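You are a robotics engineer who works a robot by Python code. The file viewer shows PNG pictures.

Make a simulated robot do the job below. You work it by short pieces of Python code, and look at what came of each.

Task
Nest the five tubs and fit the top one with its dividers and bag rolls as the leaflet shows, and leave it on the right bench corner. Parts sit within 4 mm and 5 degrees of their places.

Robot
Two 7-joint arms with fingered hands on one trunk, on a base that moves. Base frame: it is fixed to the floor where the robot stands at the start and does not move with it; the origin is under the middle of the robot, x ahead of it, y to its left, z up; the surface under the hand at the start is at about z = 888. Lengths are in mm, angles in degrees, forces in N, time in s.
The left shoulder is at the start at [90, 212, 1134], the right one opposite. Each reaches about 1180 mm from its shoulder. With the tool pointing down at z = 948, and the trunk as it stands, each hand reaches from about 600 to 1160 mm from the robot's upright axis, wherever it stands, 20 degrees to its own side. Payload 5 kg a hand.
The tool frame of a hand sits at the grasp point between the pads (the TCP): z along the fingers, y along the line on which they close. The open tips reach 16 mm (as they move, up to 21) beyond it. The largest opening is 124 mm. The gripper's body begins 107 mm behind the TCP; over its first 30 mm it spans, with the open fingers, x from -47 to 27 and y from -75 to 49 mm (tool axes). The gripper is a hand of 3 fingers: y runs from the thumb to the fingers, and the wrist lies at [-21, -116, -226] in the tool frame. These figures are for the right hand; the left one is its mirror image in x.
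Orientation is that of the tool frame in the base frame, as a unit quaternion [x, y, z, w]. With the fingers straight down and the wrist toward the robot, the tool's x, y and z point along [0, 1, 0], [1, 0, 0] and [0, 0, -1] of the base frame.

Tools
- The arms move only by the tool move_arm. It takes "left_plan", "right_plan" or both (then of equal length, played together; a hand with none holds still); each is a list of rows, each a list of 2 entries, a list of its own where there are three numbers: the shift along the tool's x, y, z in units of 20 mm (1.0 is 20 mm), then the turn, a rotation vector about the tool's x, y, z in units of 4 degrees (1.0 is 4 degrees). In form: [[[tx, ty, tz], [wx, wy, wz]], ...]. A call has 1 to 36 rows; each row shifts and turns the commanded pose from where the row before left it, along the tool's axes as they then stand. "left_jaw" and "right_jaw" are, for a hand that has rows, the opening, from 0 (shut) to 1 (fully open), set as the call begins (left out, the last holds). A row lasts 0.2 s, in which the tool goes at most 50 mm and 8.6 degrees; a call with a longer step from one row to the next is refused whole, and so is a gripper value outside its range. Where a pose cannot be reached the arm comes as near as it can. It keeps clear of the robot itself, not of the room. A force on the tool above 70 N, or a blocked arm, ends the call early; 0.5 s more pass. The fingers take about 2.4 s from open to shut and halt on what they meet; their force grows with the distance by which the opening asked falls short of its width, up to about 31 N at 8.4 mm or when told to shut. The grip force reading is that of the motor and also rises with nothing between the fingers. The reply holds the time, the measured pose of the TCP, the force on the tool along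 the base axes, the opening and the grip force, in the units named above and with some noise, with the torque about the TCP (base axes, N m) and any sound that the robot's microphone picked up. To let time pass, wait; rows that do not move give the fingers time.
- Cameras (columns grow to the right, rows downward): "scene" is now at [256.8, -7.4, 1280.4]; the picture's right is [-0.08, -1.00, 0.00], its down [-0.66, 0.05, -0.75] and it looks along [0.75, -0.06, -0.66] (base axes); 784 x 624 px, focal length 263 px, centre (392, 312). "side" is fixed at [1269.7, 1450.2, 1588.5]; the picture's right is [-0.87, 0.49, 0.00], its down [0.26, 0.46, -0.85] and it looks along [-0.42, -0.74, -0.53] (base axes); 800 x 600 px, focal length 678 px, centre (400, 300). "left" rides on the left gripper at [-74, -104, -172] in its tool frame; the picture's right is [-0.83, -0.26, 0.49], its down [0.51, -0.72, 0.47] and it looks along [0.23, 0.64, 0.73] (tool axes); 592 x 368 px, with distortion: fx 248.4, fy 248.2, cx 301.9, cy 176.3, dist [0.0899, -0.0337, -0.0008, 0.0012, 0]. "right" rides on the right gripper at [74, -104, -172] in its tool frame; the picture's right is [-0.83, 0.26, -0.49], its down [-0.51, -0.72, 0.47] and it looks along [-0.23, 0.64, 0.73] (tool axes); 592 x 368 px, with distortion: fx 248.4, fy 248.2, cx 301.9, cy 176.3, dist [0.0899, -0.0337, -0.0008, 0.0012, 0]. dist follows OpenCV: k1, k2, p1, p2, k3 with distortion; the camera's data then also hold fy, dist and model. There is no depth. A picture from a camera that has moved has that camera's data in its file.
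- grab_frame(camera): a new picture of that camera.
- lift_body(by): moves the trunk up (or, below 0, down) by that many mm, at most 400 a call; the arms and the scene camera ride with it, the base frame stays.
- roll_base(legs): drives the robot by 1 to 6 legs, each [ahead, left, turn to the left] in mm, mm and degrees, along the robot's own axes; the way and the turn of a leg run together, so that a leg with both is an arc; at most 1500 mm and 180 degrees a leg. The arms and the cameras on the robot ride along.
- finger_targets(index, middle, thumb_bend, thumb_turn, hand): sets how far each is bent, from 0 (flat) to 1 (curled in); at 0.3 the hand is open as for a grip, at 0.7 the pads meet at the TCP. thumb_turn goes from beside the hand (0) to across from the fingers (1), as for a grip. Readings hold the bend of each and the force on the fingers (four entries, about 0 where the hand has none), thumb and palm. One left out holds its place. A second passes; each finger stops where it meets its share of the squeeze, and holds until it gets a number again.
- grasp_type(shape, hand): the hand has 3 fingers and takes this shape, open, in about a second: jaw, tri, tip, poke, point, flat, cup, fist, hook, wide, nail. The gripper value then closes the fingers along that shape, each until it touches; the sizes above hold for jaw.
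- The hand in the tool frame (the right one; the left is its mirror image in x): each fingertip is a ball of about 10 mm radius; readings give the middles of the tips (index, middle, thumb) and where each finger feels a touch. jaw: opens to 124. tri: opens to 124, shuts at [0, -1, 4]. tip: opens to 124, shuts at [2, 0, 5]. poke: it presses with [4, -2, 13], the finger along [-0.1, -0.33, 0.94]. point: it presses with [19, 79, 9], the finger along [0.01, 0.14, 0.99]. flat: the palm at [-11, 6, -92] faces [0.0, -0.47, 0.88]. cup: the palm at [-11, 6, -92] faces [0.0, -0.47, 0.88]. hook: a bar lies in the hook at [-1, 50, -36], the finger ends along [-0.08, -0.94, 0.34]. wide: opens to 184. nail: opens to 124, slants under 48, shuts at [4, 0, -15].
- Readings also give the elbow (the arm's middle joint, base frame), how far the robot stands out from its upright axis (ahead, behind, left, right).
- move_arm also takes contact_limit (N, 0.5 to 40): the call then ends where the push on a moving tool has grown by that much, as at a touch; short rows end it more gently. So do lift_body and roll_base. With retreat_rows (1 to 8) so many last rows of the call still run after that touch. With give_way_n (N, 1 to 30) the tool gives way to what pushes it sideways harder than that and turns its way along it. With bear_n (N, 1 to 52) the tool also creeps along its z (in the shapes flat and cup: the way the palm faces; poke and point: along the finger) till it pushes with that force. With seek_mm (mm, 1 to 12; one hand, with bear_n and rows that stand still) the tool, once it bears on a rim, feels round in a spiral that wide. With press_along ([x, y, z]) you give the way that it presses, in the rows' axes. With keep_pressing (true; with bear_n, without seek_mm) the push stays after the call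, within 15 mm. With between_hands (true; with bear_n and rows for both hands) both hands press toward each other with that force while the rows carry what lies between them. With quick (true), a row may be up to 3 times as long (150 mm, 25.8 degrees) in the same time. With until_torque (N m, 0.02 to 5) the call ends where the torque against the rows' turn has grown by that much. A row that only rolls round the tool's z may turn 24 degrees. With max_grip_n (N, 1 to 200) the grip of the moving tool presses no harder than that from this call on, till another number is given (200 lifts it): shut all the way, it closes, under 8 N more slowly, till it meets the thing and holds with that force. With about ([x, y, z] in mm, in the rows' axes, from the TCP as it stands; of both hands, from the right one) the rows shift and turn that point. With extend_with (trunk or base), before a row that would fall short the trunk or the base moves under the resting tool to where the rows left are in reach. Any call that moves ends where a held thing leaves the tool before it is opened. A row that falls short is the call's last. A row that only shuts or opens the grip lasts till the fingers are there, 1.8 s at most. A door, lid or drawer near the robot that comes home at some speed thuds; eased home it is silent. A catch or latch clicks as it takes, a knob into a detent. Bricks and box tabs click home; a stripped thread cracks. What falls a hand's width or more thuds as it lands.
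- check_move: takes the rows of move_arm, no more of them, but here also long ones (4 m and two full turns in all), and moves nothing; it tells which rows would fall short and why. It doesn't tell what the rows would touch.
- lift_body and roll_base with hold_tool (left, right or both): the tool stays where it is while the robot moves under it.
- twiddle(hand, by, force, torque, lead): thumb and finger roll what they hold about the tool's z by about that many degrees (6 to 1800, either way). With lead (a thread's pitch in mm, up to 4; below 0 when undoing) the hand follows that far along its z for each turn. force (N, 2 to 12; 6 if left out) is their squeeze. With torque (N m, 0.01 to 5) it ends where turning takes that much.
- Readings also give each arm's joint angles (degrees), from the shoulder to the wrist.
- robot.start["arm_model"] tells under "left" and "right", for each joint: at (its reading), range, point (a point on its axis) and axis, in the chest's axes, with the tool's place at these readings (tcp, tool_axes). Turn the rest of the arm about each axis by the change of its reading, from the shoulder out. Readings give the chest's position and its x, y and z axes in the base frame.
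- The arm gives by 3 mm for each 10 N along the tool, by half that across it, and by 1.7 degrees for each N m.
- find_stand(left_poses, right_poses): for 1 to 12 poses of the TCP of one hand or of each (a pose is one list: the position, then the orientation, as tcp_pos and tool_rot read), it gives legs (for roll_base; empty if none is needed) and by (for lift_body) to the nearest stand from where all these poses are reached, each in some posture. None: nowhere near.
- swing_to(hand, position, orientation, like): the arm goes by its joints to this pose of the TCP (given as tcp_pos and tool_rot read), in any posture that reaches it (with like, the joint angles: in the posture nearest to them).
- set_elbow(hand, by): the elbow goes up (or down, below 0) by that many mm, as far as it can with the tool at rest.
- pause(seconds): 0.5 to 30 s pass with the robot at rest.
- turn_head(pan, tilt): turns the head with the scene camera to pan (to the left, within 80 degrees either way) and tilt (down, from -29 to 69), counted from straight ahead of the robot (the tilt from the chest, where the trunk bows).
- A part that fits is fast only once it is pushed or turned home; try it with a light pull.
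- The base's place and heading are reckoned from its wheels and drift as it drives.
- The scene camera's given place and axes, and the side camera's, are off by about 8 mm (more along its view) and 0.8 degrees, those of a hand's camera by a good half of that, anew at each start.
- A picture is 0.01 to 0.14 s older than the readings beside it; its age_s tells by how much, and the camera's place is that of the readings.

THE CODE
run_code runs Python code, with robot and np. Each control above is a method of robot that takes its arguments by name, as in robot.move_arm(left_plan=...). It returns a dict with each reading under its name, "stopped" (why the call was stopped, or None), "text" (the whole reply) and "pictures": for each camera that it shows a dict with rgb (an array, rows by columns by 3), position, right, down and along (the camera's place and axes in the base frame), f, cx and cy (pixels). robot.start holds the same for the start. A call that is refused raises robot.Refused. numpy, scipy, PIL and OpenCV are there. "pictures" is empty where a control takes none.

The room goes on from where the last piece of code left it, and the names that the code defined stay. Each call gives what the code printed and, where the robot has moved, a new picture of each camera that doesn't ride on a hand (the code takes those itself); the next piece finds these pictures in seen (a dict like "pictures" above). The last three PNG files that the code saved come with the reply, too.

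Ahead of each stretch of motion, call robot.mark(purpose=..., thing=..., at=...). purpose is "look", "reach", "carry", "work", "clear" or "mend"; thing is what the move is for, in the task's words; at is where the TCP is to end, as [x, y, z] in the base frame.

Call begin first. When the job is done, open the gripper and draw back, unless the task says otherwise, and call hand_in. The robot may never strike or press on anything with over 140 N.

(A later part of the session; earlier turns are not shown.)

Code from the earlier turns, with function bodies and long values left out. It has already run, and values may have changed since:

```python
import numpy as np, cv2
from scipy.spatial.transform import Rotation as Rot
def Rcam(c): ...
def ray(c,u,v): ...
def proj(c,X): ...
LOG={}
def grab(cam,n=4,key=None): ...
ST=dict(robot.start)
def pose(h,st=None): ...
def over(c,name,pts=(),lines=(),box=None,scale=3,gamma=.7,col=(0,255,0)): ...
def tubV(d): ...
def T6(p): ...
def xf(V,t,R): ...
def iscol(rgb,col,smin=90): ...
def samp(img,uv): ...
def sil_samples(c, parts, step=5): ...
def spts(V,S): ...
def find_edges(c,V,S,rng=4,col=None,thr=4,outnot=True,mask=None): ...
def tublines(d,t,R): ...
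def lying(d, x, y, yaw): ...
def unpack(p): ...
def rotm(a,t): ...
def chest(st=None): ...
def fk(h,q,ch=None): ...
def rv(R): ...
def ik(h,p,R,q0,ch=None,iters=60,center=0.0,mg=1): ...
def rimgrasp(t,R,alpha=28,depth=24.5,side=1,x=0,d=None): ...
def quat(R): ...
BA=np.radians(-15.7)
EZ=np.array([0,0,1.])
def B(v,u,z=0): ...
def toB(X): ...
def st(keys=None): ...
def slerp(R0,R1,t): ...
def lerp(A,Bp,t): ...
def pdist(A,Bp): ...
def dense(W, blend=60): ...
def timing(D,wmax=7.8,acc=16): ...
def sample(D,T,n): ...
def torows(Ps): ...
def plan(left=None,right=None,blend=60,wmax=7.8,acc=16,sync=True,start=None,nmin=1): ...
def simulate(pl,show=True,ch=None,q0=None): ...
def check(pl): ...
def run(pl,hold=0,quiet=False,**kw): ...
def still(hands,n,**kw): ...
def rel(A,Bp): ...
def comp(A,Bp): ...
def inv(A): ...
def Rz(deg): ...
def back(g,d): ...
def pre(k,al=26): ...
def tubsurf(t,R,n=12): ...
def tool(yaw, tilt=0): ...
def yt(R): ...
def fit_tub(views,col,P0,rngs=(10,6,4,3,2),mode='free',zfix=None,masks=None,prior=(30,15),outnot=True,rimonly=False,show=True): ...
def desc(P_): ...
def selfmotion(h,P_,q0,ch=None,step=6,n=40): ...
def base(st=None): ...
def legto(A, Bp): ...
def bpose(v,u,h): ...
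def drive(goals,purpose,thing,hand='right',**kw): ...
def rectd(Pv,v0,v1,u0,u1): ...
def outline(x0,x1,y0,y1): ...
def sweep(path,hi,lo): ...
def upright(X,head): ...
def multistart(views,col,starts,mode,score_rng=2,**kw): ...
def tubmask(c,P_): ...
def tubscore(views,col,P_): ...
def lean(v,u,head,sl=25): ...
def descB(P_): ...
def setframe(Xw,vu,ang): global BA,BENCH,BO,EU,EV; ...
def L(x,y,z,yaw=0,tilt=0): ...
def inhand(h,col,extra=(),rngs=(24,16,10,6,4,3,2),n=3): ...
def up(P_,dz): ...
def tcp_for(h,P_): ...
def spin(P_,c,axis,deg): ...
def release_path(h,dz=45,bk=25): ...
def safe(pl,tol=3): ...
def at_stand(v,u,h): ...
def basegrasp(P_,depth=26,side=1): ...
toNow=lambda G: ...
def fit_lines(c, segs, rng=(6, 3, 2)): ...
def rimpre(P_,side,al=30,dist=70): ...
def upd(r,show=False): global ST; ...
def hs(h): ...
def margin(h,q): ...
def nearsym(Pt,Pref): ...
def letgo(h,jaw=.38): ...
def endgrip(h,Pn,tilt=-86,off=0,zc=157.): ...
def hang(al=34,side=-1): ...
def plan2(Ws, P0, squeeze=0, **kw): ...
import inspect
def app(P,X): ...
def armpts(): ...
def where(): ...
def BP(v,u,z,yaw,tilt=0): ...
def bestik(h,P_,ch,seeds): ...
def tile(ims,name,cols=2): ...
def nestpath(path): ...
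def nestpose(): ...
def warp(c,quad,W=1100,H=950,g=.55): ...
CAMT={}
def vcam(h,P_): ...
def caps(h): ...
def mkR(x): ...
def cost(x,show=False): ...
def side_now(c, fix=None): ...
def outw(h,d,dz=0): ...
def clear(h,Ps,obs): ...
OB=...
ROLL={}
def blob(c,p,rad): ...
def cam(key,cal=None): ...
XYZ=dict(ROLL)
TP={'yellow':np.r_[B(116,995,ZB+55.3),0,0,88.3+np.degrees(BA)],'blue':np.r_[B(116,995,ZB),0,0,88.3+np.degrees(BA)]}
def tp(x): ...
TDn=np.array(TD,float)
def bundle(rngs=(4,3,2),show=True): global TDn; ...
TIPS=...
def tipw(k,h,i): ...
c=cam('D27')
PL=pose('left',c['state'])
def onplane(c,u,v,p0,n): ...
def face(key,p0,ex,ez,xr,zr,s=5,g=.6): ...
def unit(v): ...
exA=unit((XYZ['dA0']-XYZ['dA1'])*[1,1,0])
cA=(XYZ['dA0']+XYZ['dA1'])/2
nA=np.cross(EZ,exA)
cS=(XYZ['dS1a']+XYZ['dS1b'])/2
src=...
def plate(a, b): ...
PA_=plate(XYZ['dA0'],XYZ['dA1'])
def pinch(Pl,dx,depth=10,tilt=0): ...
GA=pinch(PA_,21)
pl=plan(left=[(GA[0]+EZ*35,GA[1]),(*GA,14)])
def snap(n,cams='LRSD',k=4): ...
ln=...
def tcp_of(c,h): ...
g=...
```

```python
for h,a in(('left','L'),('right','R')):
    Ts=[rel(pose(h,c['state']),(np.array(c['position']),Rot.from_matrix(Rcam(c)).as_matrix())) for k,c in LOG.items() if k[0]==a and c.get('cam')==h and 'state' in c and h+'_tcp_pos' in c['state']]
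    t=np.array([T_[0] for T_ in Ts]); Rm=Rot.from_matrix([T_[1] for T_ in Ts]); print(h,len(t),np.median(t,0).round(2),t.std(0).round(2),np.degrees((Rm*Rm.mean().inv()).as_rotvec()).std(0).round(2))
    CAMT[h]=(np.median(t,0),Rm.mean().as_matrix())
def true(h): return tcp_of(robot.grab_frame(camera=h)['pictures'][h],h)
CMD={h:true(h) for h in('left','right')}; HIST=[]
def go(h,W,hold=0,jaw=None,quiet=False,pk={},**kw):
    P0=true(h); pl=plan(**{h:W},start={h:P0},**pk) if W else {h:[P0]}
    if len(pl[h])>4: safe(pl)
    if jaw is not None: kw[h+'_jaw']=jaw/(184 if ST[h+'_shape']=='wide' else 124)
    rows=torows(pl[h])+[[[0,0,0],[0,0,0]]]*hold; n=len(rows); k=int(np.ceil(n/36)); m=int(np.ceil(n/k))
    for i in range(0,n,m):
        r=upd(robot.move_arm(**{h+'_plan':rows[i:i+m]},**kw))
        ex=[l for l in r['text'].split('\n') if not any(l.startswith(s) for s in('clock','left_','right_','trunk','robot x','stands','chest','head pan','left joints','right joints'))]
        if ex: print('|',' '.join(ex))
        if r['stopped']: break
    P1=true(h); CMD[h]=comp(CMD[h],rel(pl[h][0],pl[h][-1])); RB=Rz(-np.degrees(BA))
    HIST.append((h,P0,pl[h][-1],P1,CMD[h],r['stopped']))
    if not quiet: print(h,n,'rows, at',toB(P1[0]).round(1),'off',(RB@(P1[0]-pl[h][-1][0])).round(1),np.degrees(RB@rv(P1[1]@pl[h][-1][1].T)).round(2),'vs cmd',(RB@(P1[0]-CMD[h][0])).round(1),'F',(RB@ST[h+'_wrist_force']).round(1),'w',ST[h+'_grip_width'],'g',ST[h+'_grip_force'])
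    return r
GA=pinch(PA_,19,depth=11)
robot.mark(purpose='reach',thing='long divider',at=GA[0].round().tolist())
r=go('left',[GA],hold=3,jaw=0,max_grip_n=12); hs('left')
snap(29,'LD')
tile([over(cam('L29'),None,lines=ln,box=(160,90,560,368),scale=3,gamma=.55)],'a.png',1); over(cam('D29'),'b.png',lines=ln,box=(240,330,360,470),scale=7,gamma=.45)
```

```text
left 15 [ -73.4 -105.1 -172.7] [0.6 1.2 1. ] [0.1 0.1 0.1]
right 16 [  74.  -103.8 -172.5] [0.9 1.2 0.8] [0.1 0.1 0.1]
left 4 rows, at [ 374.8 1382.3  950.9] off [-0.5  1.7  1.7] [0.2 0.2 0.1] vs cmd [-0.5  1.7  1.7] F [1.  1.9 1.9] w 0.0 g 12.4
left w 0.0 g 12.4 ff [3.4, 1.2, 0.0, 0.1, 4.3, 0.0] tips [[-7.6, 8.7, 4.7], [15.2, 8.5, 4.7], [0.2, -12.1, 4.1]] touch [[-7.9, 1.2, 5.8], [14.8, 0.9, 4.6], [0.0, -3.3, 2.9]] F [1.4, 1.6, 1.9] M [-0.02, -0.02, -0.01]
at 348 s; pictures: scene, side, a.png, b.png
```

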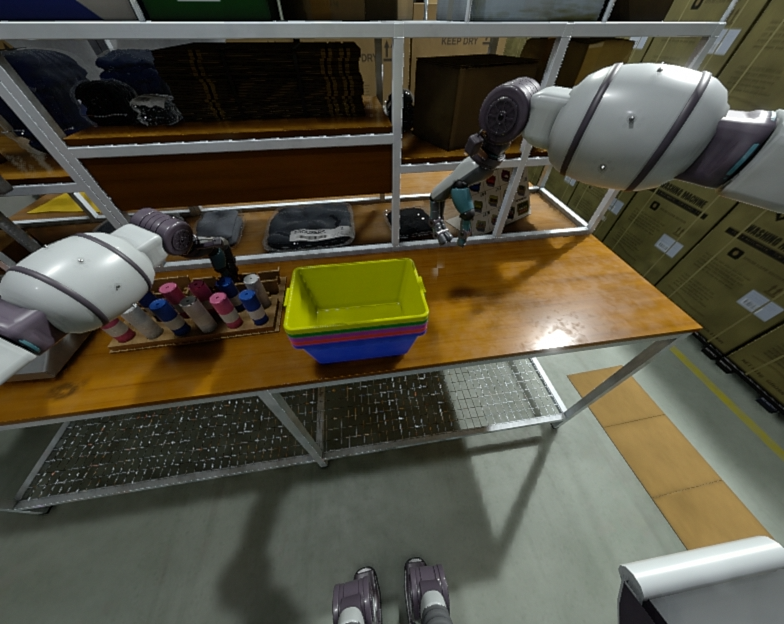

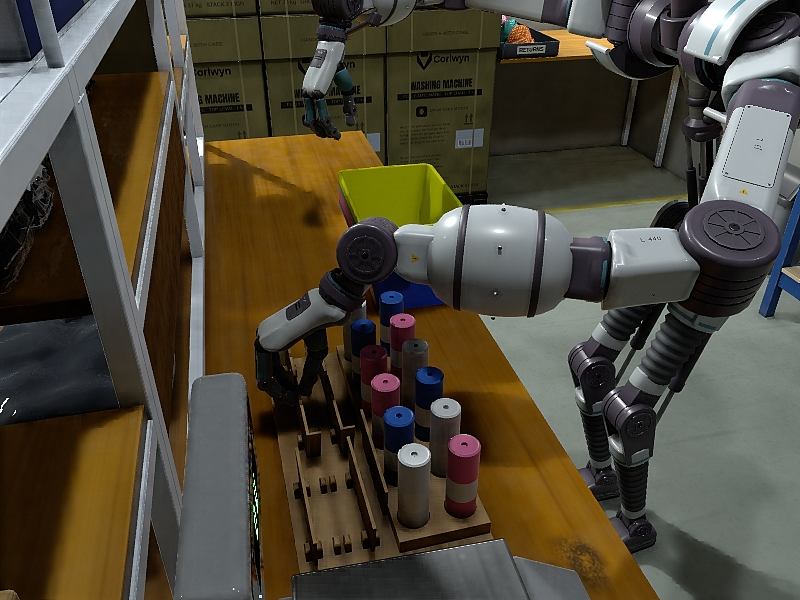

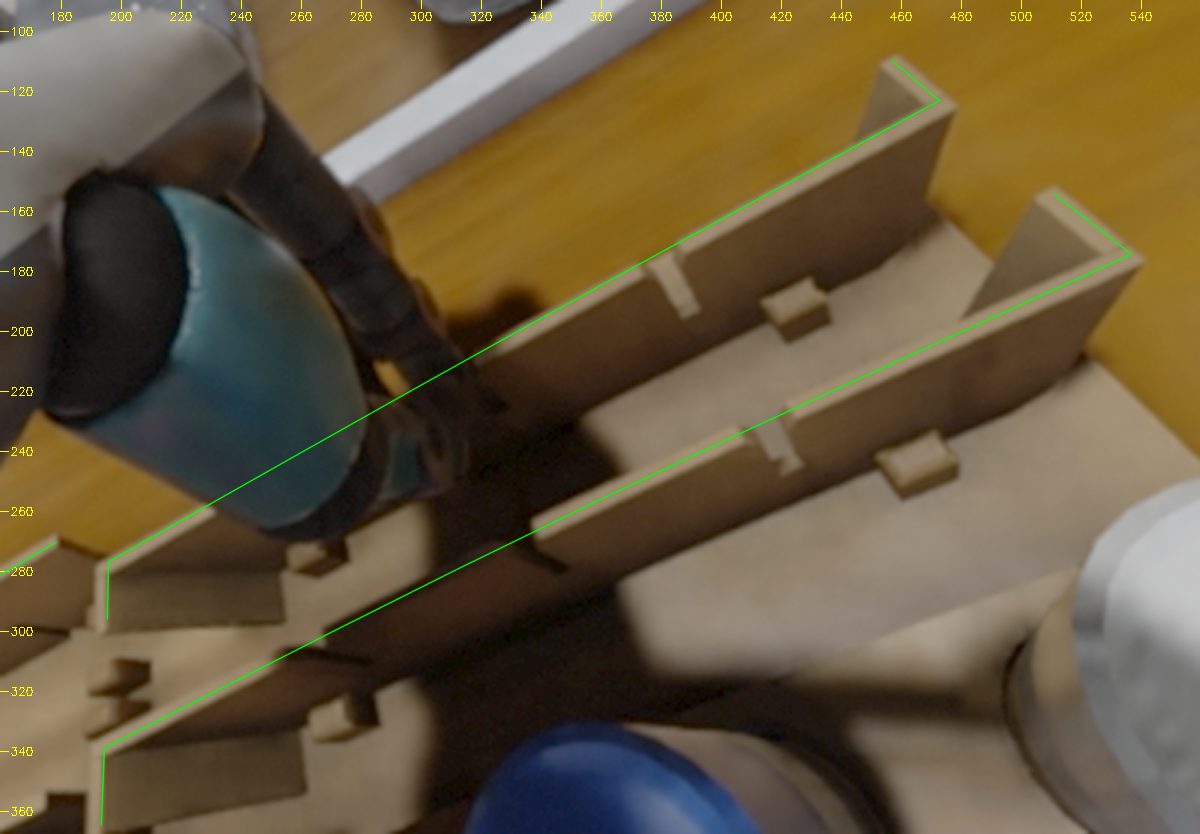

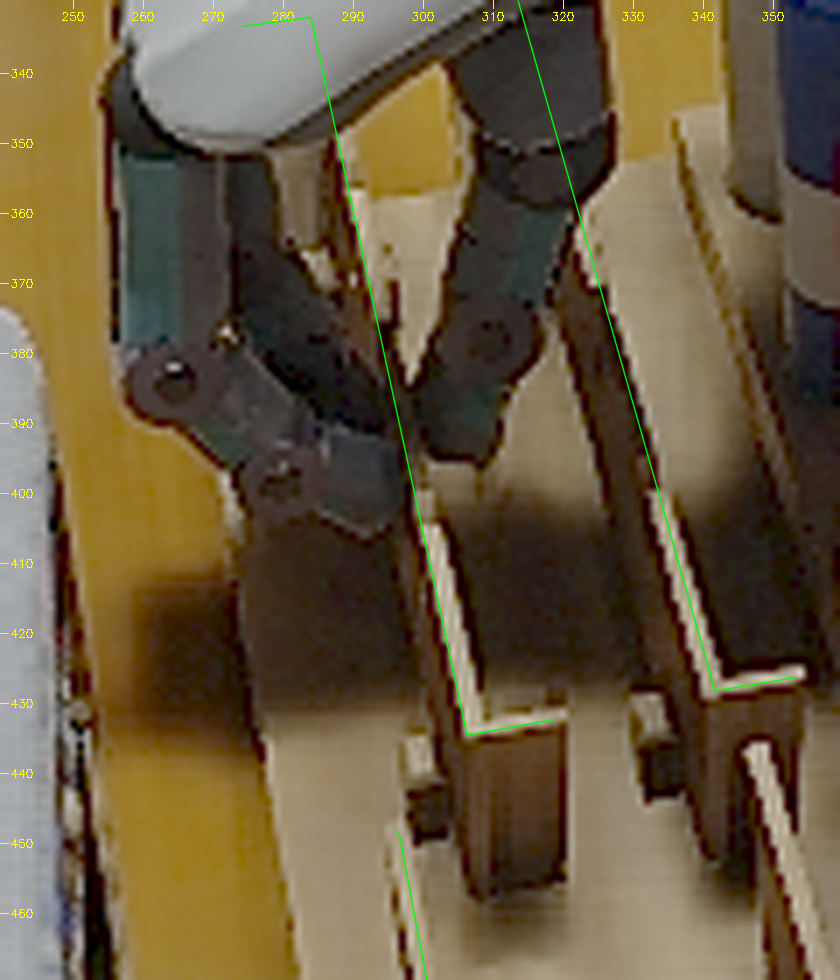

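```python
PB_=plate(XYZ['dB0'],XYZ['dB1c']); PA_=plate(XYZ['dA0'],XYZ['dA1'])
n_=-PA_[1][:,1]; ex=-PA_[1][:,0]
tile([face('L28',PA_[0]-n_*2,ex,EZ,(40,140),(-65,10),9),face('L28',PB_[0]-n_*2,ex,EZ,(40,140),(-65,10),9)],'a.png',1)
# flap at the left end of A: plane through its outer face, slanted 11 deg
sl=unit(EZ-ex*np.tan(np.radians(11)))
tile([face('D25',PA_[0]-ex*129,-n_,sl,(-15,35),(-70,10),9),face('L28',PA_[0]-ex*125,-n_,sl,(-15,35),(-70,10),9),face('D25',PA_[0]+ex*125,-n_,unit(EZ+ex*np.tan(np.radians(11))),(-35,15),(-70,10),9)],'b.png',3)
tile([face('L28',PA_[0],ex,n_,(-140,140),(-75,28),5.5)],'c.png',1)
```

```text
at 348 s; pictures: a.png, b.png, c.png
```

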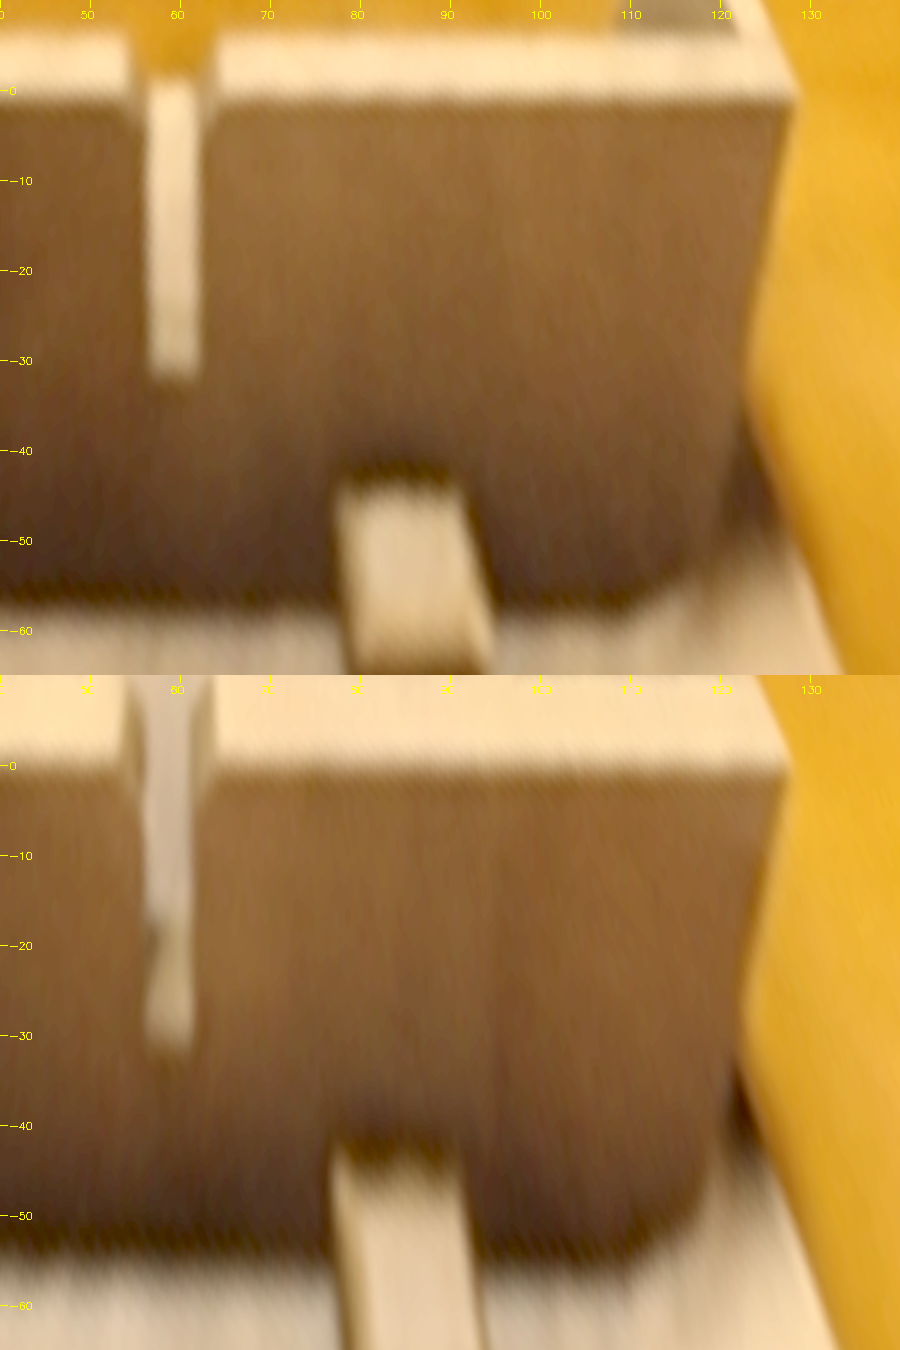

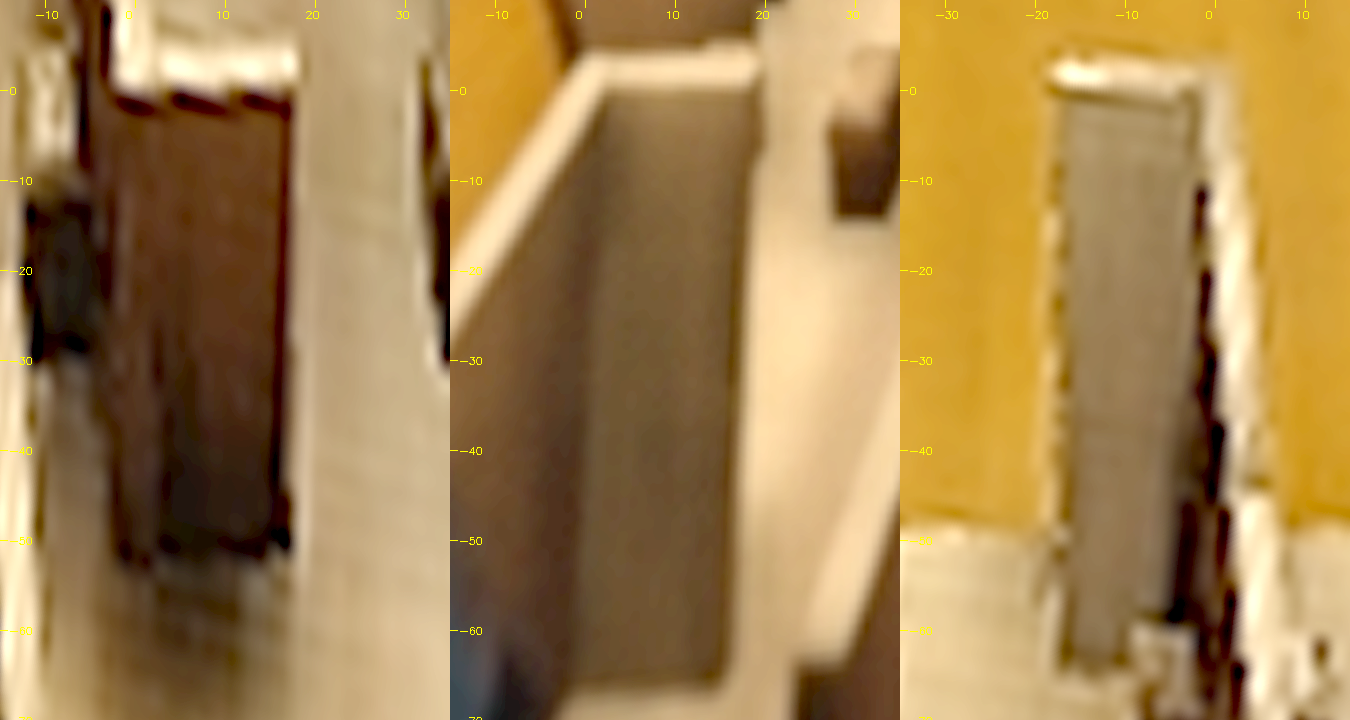

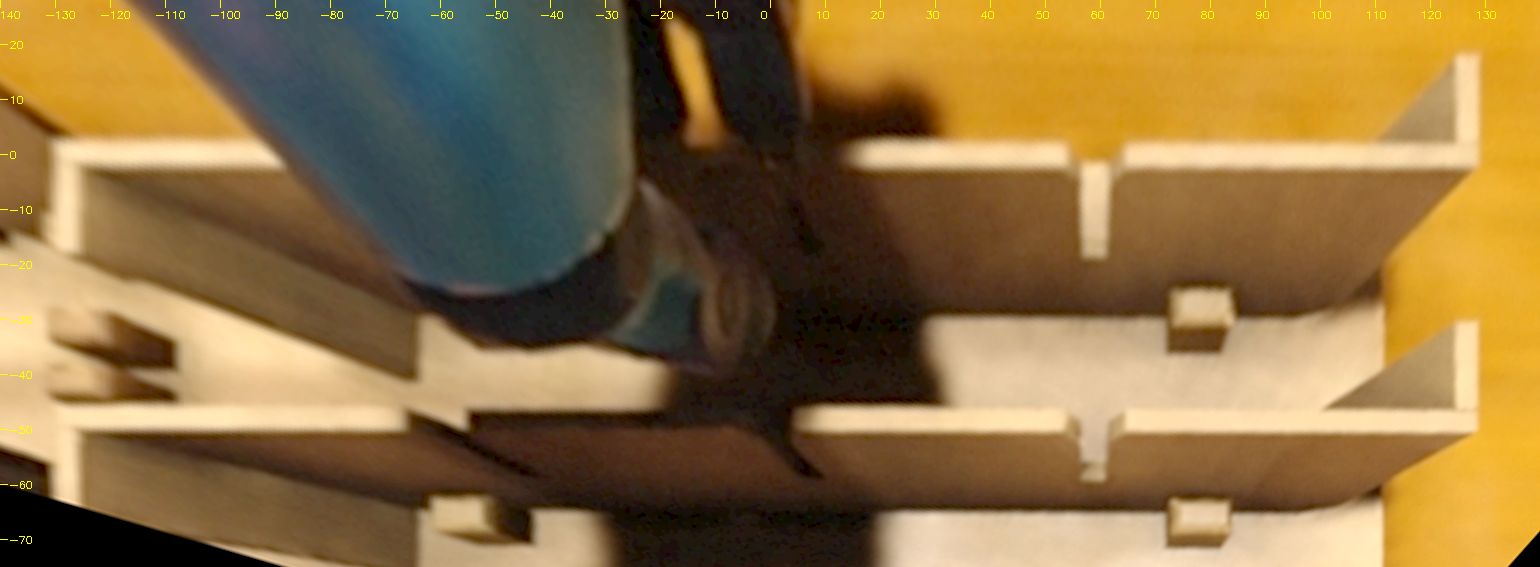

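```python
PS1=plate(XYZ['dS1a'],XYZ['dS1b']); print(toB(XYZ['dS1a']),toB(XYZ['dS1b']))
tile([face(k,PS1[0]+PS1[1][:,1]*2,-PS1[1][:,0],EZ,(-85,90),(-66,8),8) for k in('L28','L29')],'a.png',1)
```

```text
[ 389.3 1511.4  955.9] [ 388.  1666.3  955.6]
at 348 s; pictures: a.png
```

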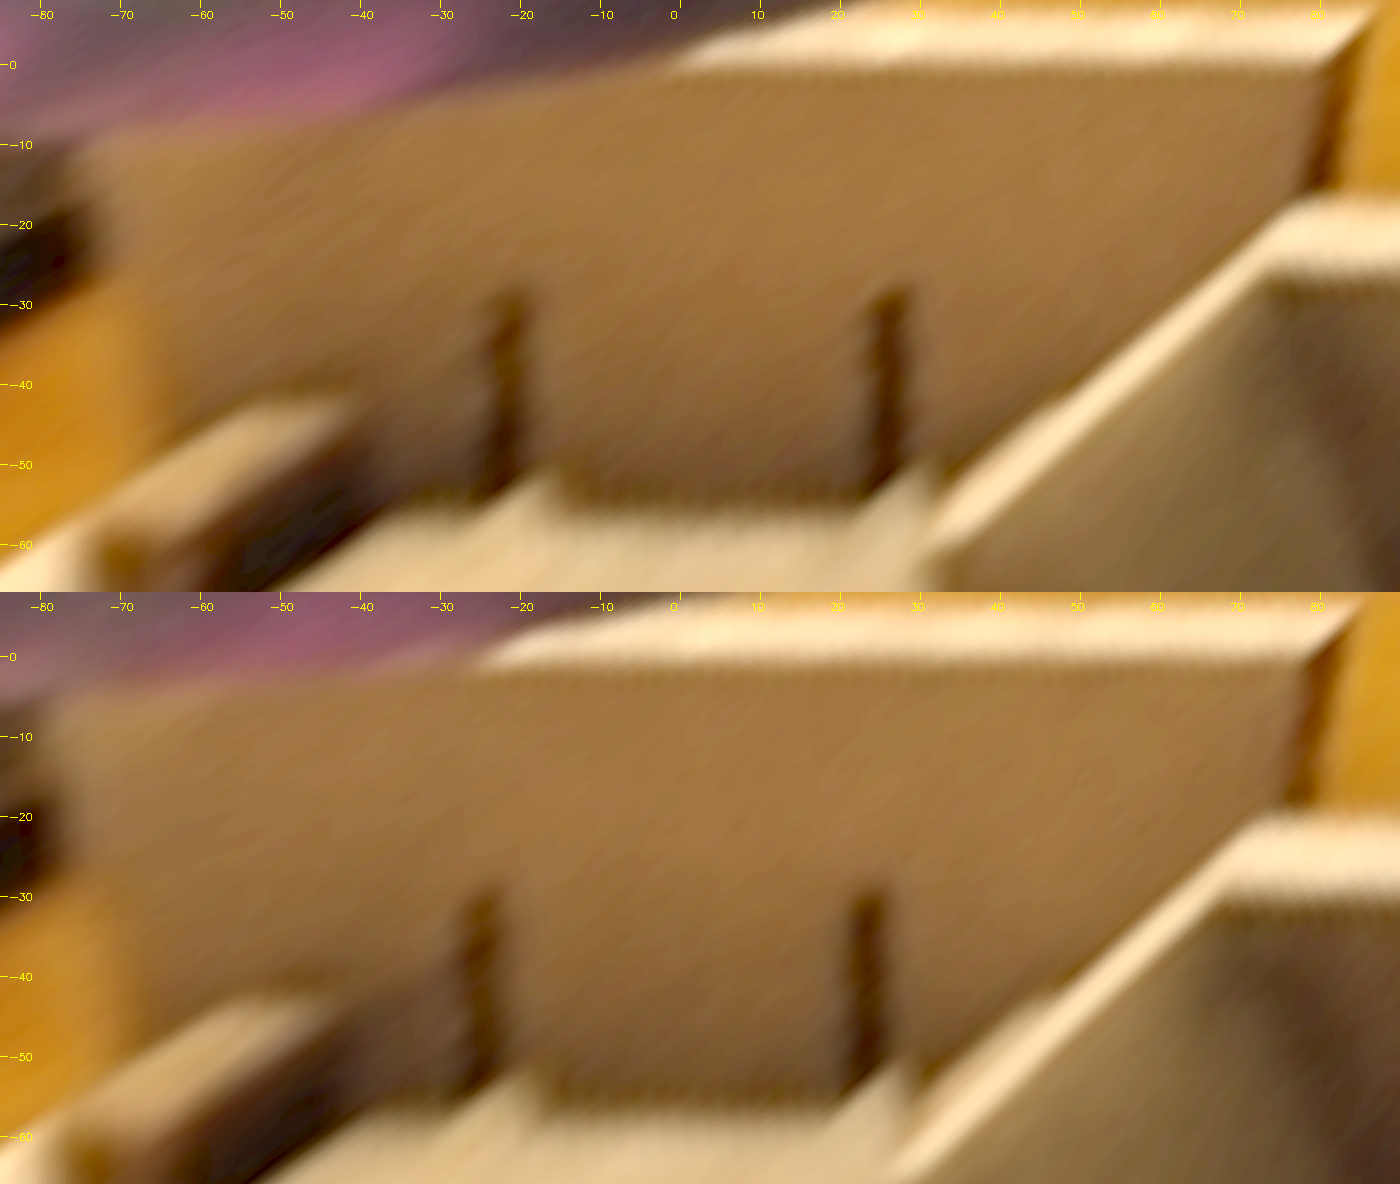

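```python
print(toB(tcp_of(LOG['L29'],'left')[0]).round(2),LOG['L29'].get('age_s'))
for i in range(2):
    r=upd(robot.pause(seconds=.5)); c=grab('left',2); print(ST['clock'],toB(pose('left')[0]).round(2),toB(tcp_of(c,'left')[0]).round(2),np.round(yt(tcp_of(c,'left')[1]),2),c.get('age_s'),ST['left_finger forces'],ST['left_grip_force'])
c=grab('left',4,'L30')
tile([face(k,PS1[0]+PS1[1][:,1]*2,-PS1[1][:,0],EZ,(-85,90),(-66,8),5) for k in('L28','L29','L30')],'a.png',1)
print({k:v for k,v in c.items() if k not in('rgb','state')})
```

```text
[ 374.8 1382.3  950.9] 0.025
348.8 [ 374.9 1381.5  948.9] [ 374.7 1382.3  950.8] [-12.6  -0.2   0.2] 0.036 [8.9, 3.1, 0.1, 0.1, 11.6, 0.1] 12.1
349.3 [ 374.9 1381.5  948.9] [ 374.7 1382.2  950.9] [-12.7  -0.2   0.2] 0.047 [8.8, 3.1, 0.0, 0.1, 11.6, 0.1] 11.9
{'position': array([ 854. ,  660.1, 1123.7]), 'right': array([-0.4, -0.8, -0.5]), 'down': array([-0.6,  0.7, -0.5]), 'along': array([ 0.7,  0.1, -0.7]), 'f': 248.4, 'cx': 301.9, 'cy': 176.3, 'fy': 248.2, 'dist': array([ 0.1, -0. , -0. ,  0. ,  0. ]), 'model': 'radial', 'age_s': 0.047, 'cam': 'left'}
at 349 s; pictures: scene, side, a.png
```

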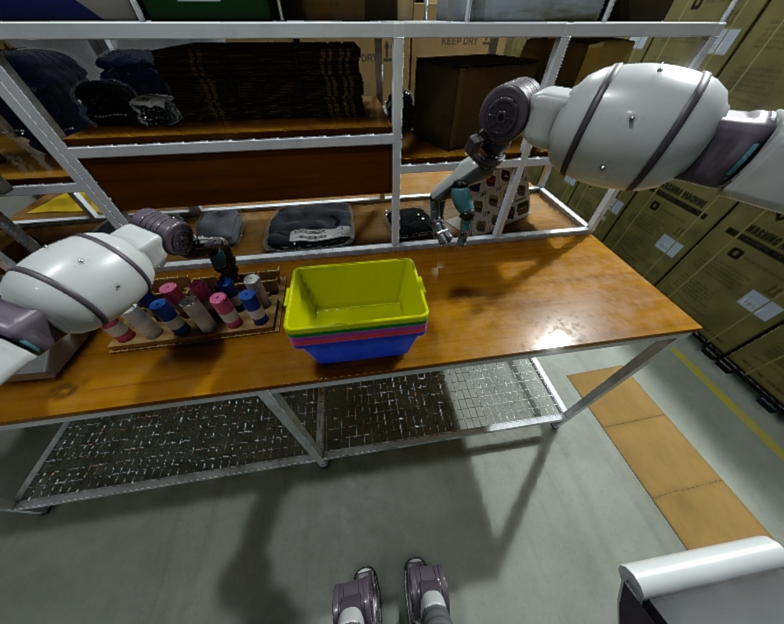

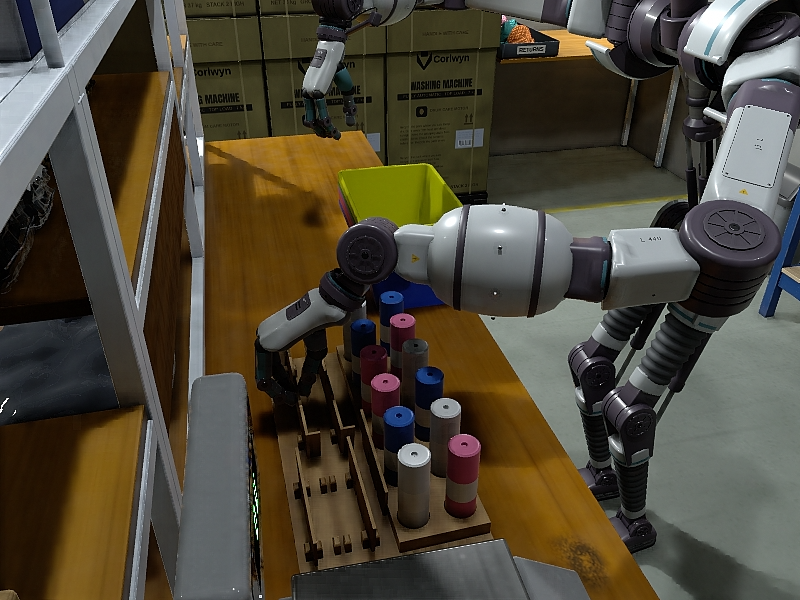

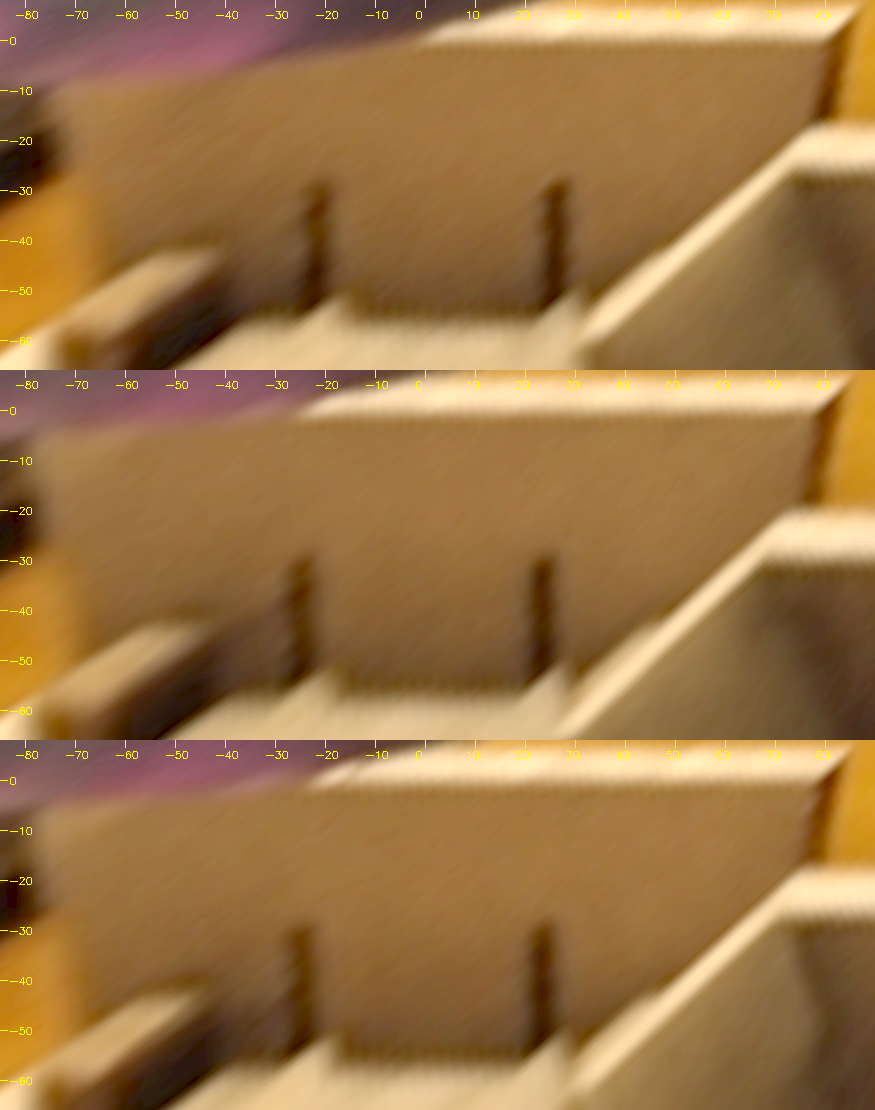

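```python
def tubframe():
    x=TP['yellow']; return x[:3].copy(),Rz(x[5])
TF=tubframe(); P_=true('left')
INP=rel(P_,(PA_[0]+PA_[1][:,1]*1.7,PA_[1])); print(INP[0].round(1))
def tubpose(x,y,z,yaw=0): return comp(TF,(np.array([x,y,z],float),Rz(yaw)))
HZ=60.   # top of a seated divider above the yellow tub's underside
def hand_for(Pobj,INP): return comp(Pobj,inv(INP))
HV=hand_for(tubpose(0,-24,HZ+30),INP); print(toB(HV[0]),yt(HV[1]))
W=[(P_[0]+EZ*25,P_[1],12),(P_[0]+EZ*175,P_[1],46,70),(B(290,1230,1165),slerp(P_[1],HV[1],.5)),(np.r_[HV[0][:2],1165],HV[1],46,45),(*HV,30)]
pl=plan(left=W,start={'left':P_}); simulate(pl)
dv=np.array([[x,y,z] for x in np.linspace(-129,129,12) for y in(-18,18) for z in(0,-58)])
def clearobj(Ps,INP,V,obs):
    out={}
    for k,(lo,hi) in obs.items():
        out[k]=[round(np.linalg.norm(np.maximum(np.maximum(np.array(lo)-W_,W_-np.array(hi)),0),axis=1).min()) for W_ in(toB(app(comp(p,INP),V)) for p in Ps)]
    return out
print(clearobj(pl['left'],INP,dv,{k:OB[k] for k in('nest','rolls')})); print([toB(p[0]).round().tolist() for p in pl['left']])
```

```text
[-20.6  -1.8  -4.9]
[ 144.  1012.9 1028.1] (np.float64(-14.5), np.float64(-0.2), np.float64(0.2))
left 20 rows err [0. 0.] q end [ 94.  38. -88. 120.  43. -85.  84.] margin [ 72.  61.  59.  23. 107.  22.  88.] elbow [ 569.  896. 1263.]
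{'nest': [159, 159, 159, 159, 159, 149, 124, 97, 78, 60, 44, 34, 34, 34, 34, 20, 0, 0, 0, 0, 0], 'rolls': [72, 72, 72, 72, 72, 72, 76, 76, 79, 85, 89, 89, 91, 105, 129, 145, 139, 133, 132, 132, 132]}
[[375.0, 1382.0, 951.0], [375.0, 1382.0, 963.0], [375.0, 1382.0, 986.0], [375.0, 1382.0, 1019.0], [375.0, 1382.0, 1062.0], [369.0, 1372.0, 1104.0], [354.0, 1344.0, 1133.0], [333.0, 1308.0, 1145.0], [312.0, 1270.0, 1155.0], [290.0, 1233.0, 1161.0], [267.0, 1196.0, 1165.0], [243.0, 1159.0, 1165.0], [218.0, 1123.0, 1165.0], [194.0, 1087.0, 1165.0], [169.0, 1050.0, 1165.0], [149.0, 1021.0, 1151.0], [144.0, 1013.0, 1121.0], [144.0, 1013.0, 1093.0], [144.0, 1013.0, 1064.0], [144.0, 1013.0, 1039.0], [144.0, 1013.0, 1028.0]]
at 349 s; pictures: none, as the robot has not moved
```

```python
robot.mark(purpose='carry',thing='long divider',at=HV[0].round().tolist())
r=go('left',W,hold=1); hs('left')
snap(31)
def longV():
    # vertices and edges of a long divider; frame at the middle of its top edge
    a=128.7;H=58;E=[]
    for y in(-2,2):
        for x0,x1 in((-a,-64.5),(-54.5,-5),(5,54.5),(64.5,a)): E.append([(x0,y,0),(x1,y,0)])
        E.append([(-110,y,-H),(110,y,-H)])
        for s in(-1,1): E.append([(s*a,y,0),(s*(a-10.2),y,-52)])
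        for x in(-59.4,0,59.4):
            for d in(-2.8,2.8): E.append([(x+d,y,-5),(x+d,y,-31)])
    for s in(-1,1):
        E+=[[(s*a,s*2,0),(s*a,s*18,0)],[(s*(a-4),s*2,0),(s*(a-4),s*18,0)],[(s*a,s*18,0),(s*111,s*18,-H)]]
    return np.array(E,float)
LV=longV()
def tl_(): return tublines(TDn,*tp(TP['yellow']))[:2]
def show(n,objs,keys='LRS',sc={'L':3,'R':4.2,'S':7,'D':6},bx={'L':(150,40,592,368),'R':(0,0,280,250),'S':(275,245,440,345),'D':(320,140,490,270)},g=.6):
    for a,f in zip(keys,'abc'):
        over(cam(a+str(n)),f+'.png',lines=[app(P_,e) for P_,V in objs for e in V]+tl_()[1:],box=bx[a],scale=sc[a],gamma=g,col=(255,0,255))
Pd=comp(true('left'),INP); show(31,[(Pd,LV)])
```

```text
left 21 rows, at [ 141.7 1014.5 1024.8] off [-2.2  1.5 -3.4] [-0.1  0.1 -0.1] vs cmd [-1.5  2.2 -1.9] F [ 0.5 -0.1 -0.8] w 0.0 g 12.5
left w 0.0 g 12.5 ff [9.1, 3.4, 0.0, 0.1, 12.7, 0.0] tips [[-8.1, 7.9, 4.5], [16.0, 9.1, 5.0], [1.2, -10.0, 2.8]] touch [[-7.7, 1.4, 4.7], [15.8, 1.7, 4.4], [-0.2, -1.7, 3.9]] F [0.5, -0.2, -0.8] M [-0.03, 0.0, -0.01]
at 354 s; pictures: scene, side, a.png, b.png, c.png
```

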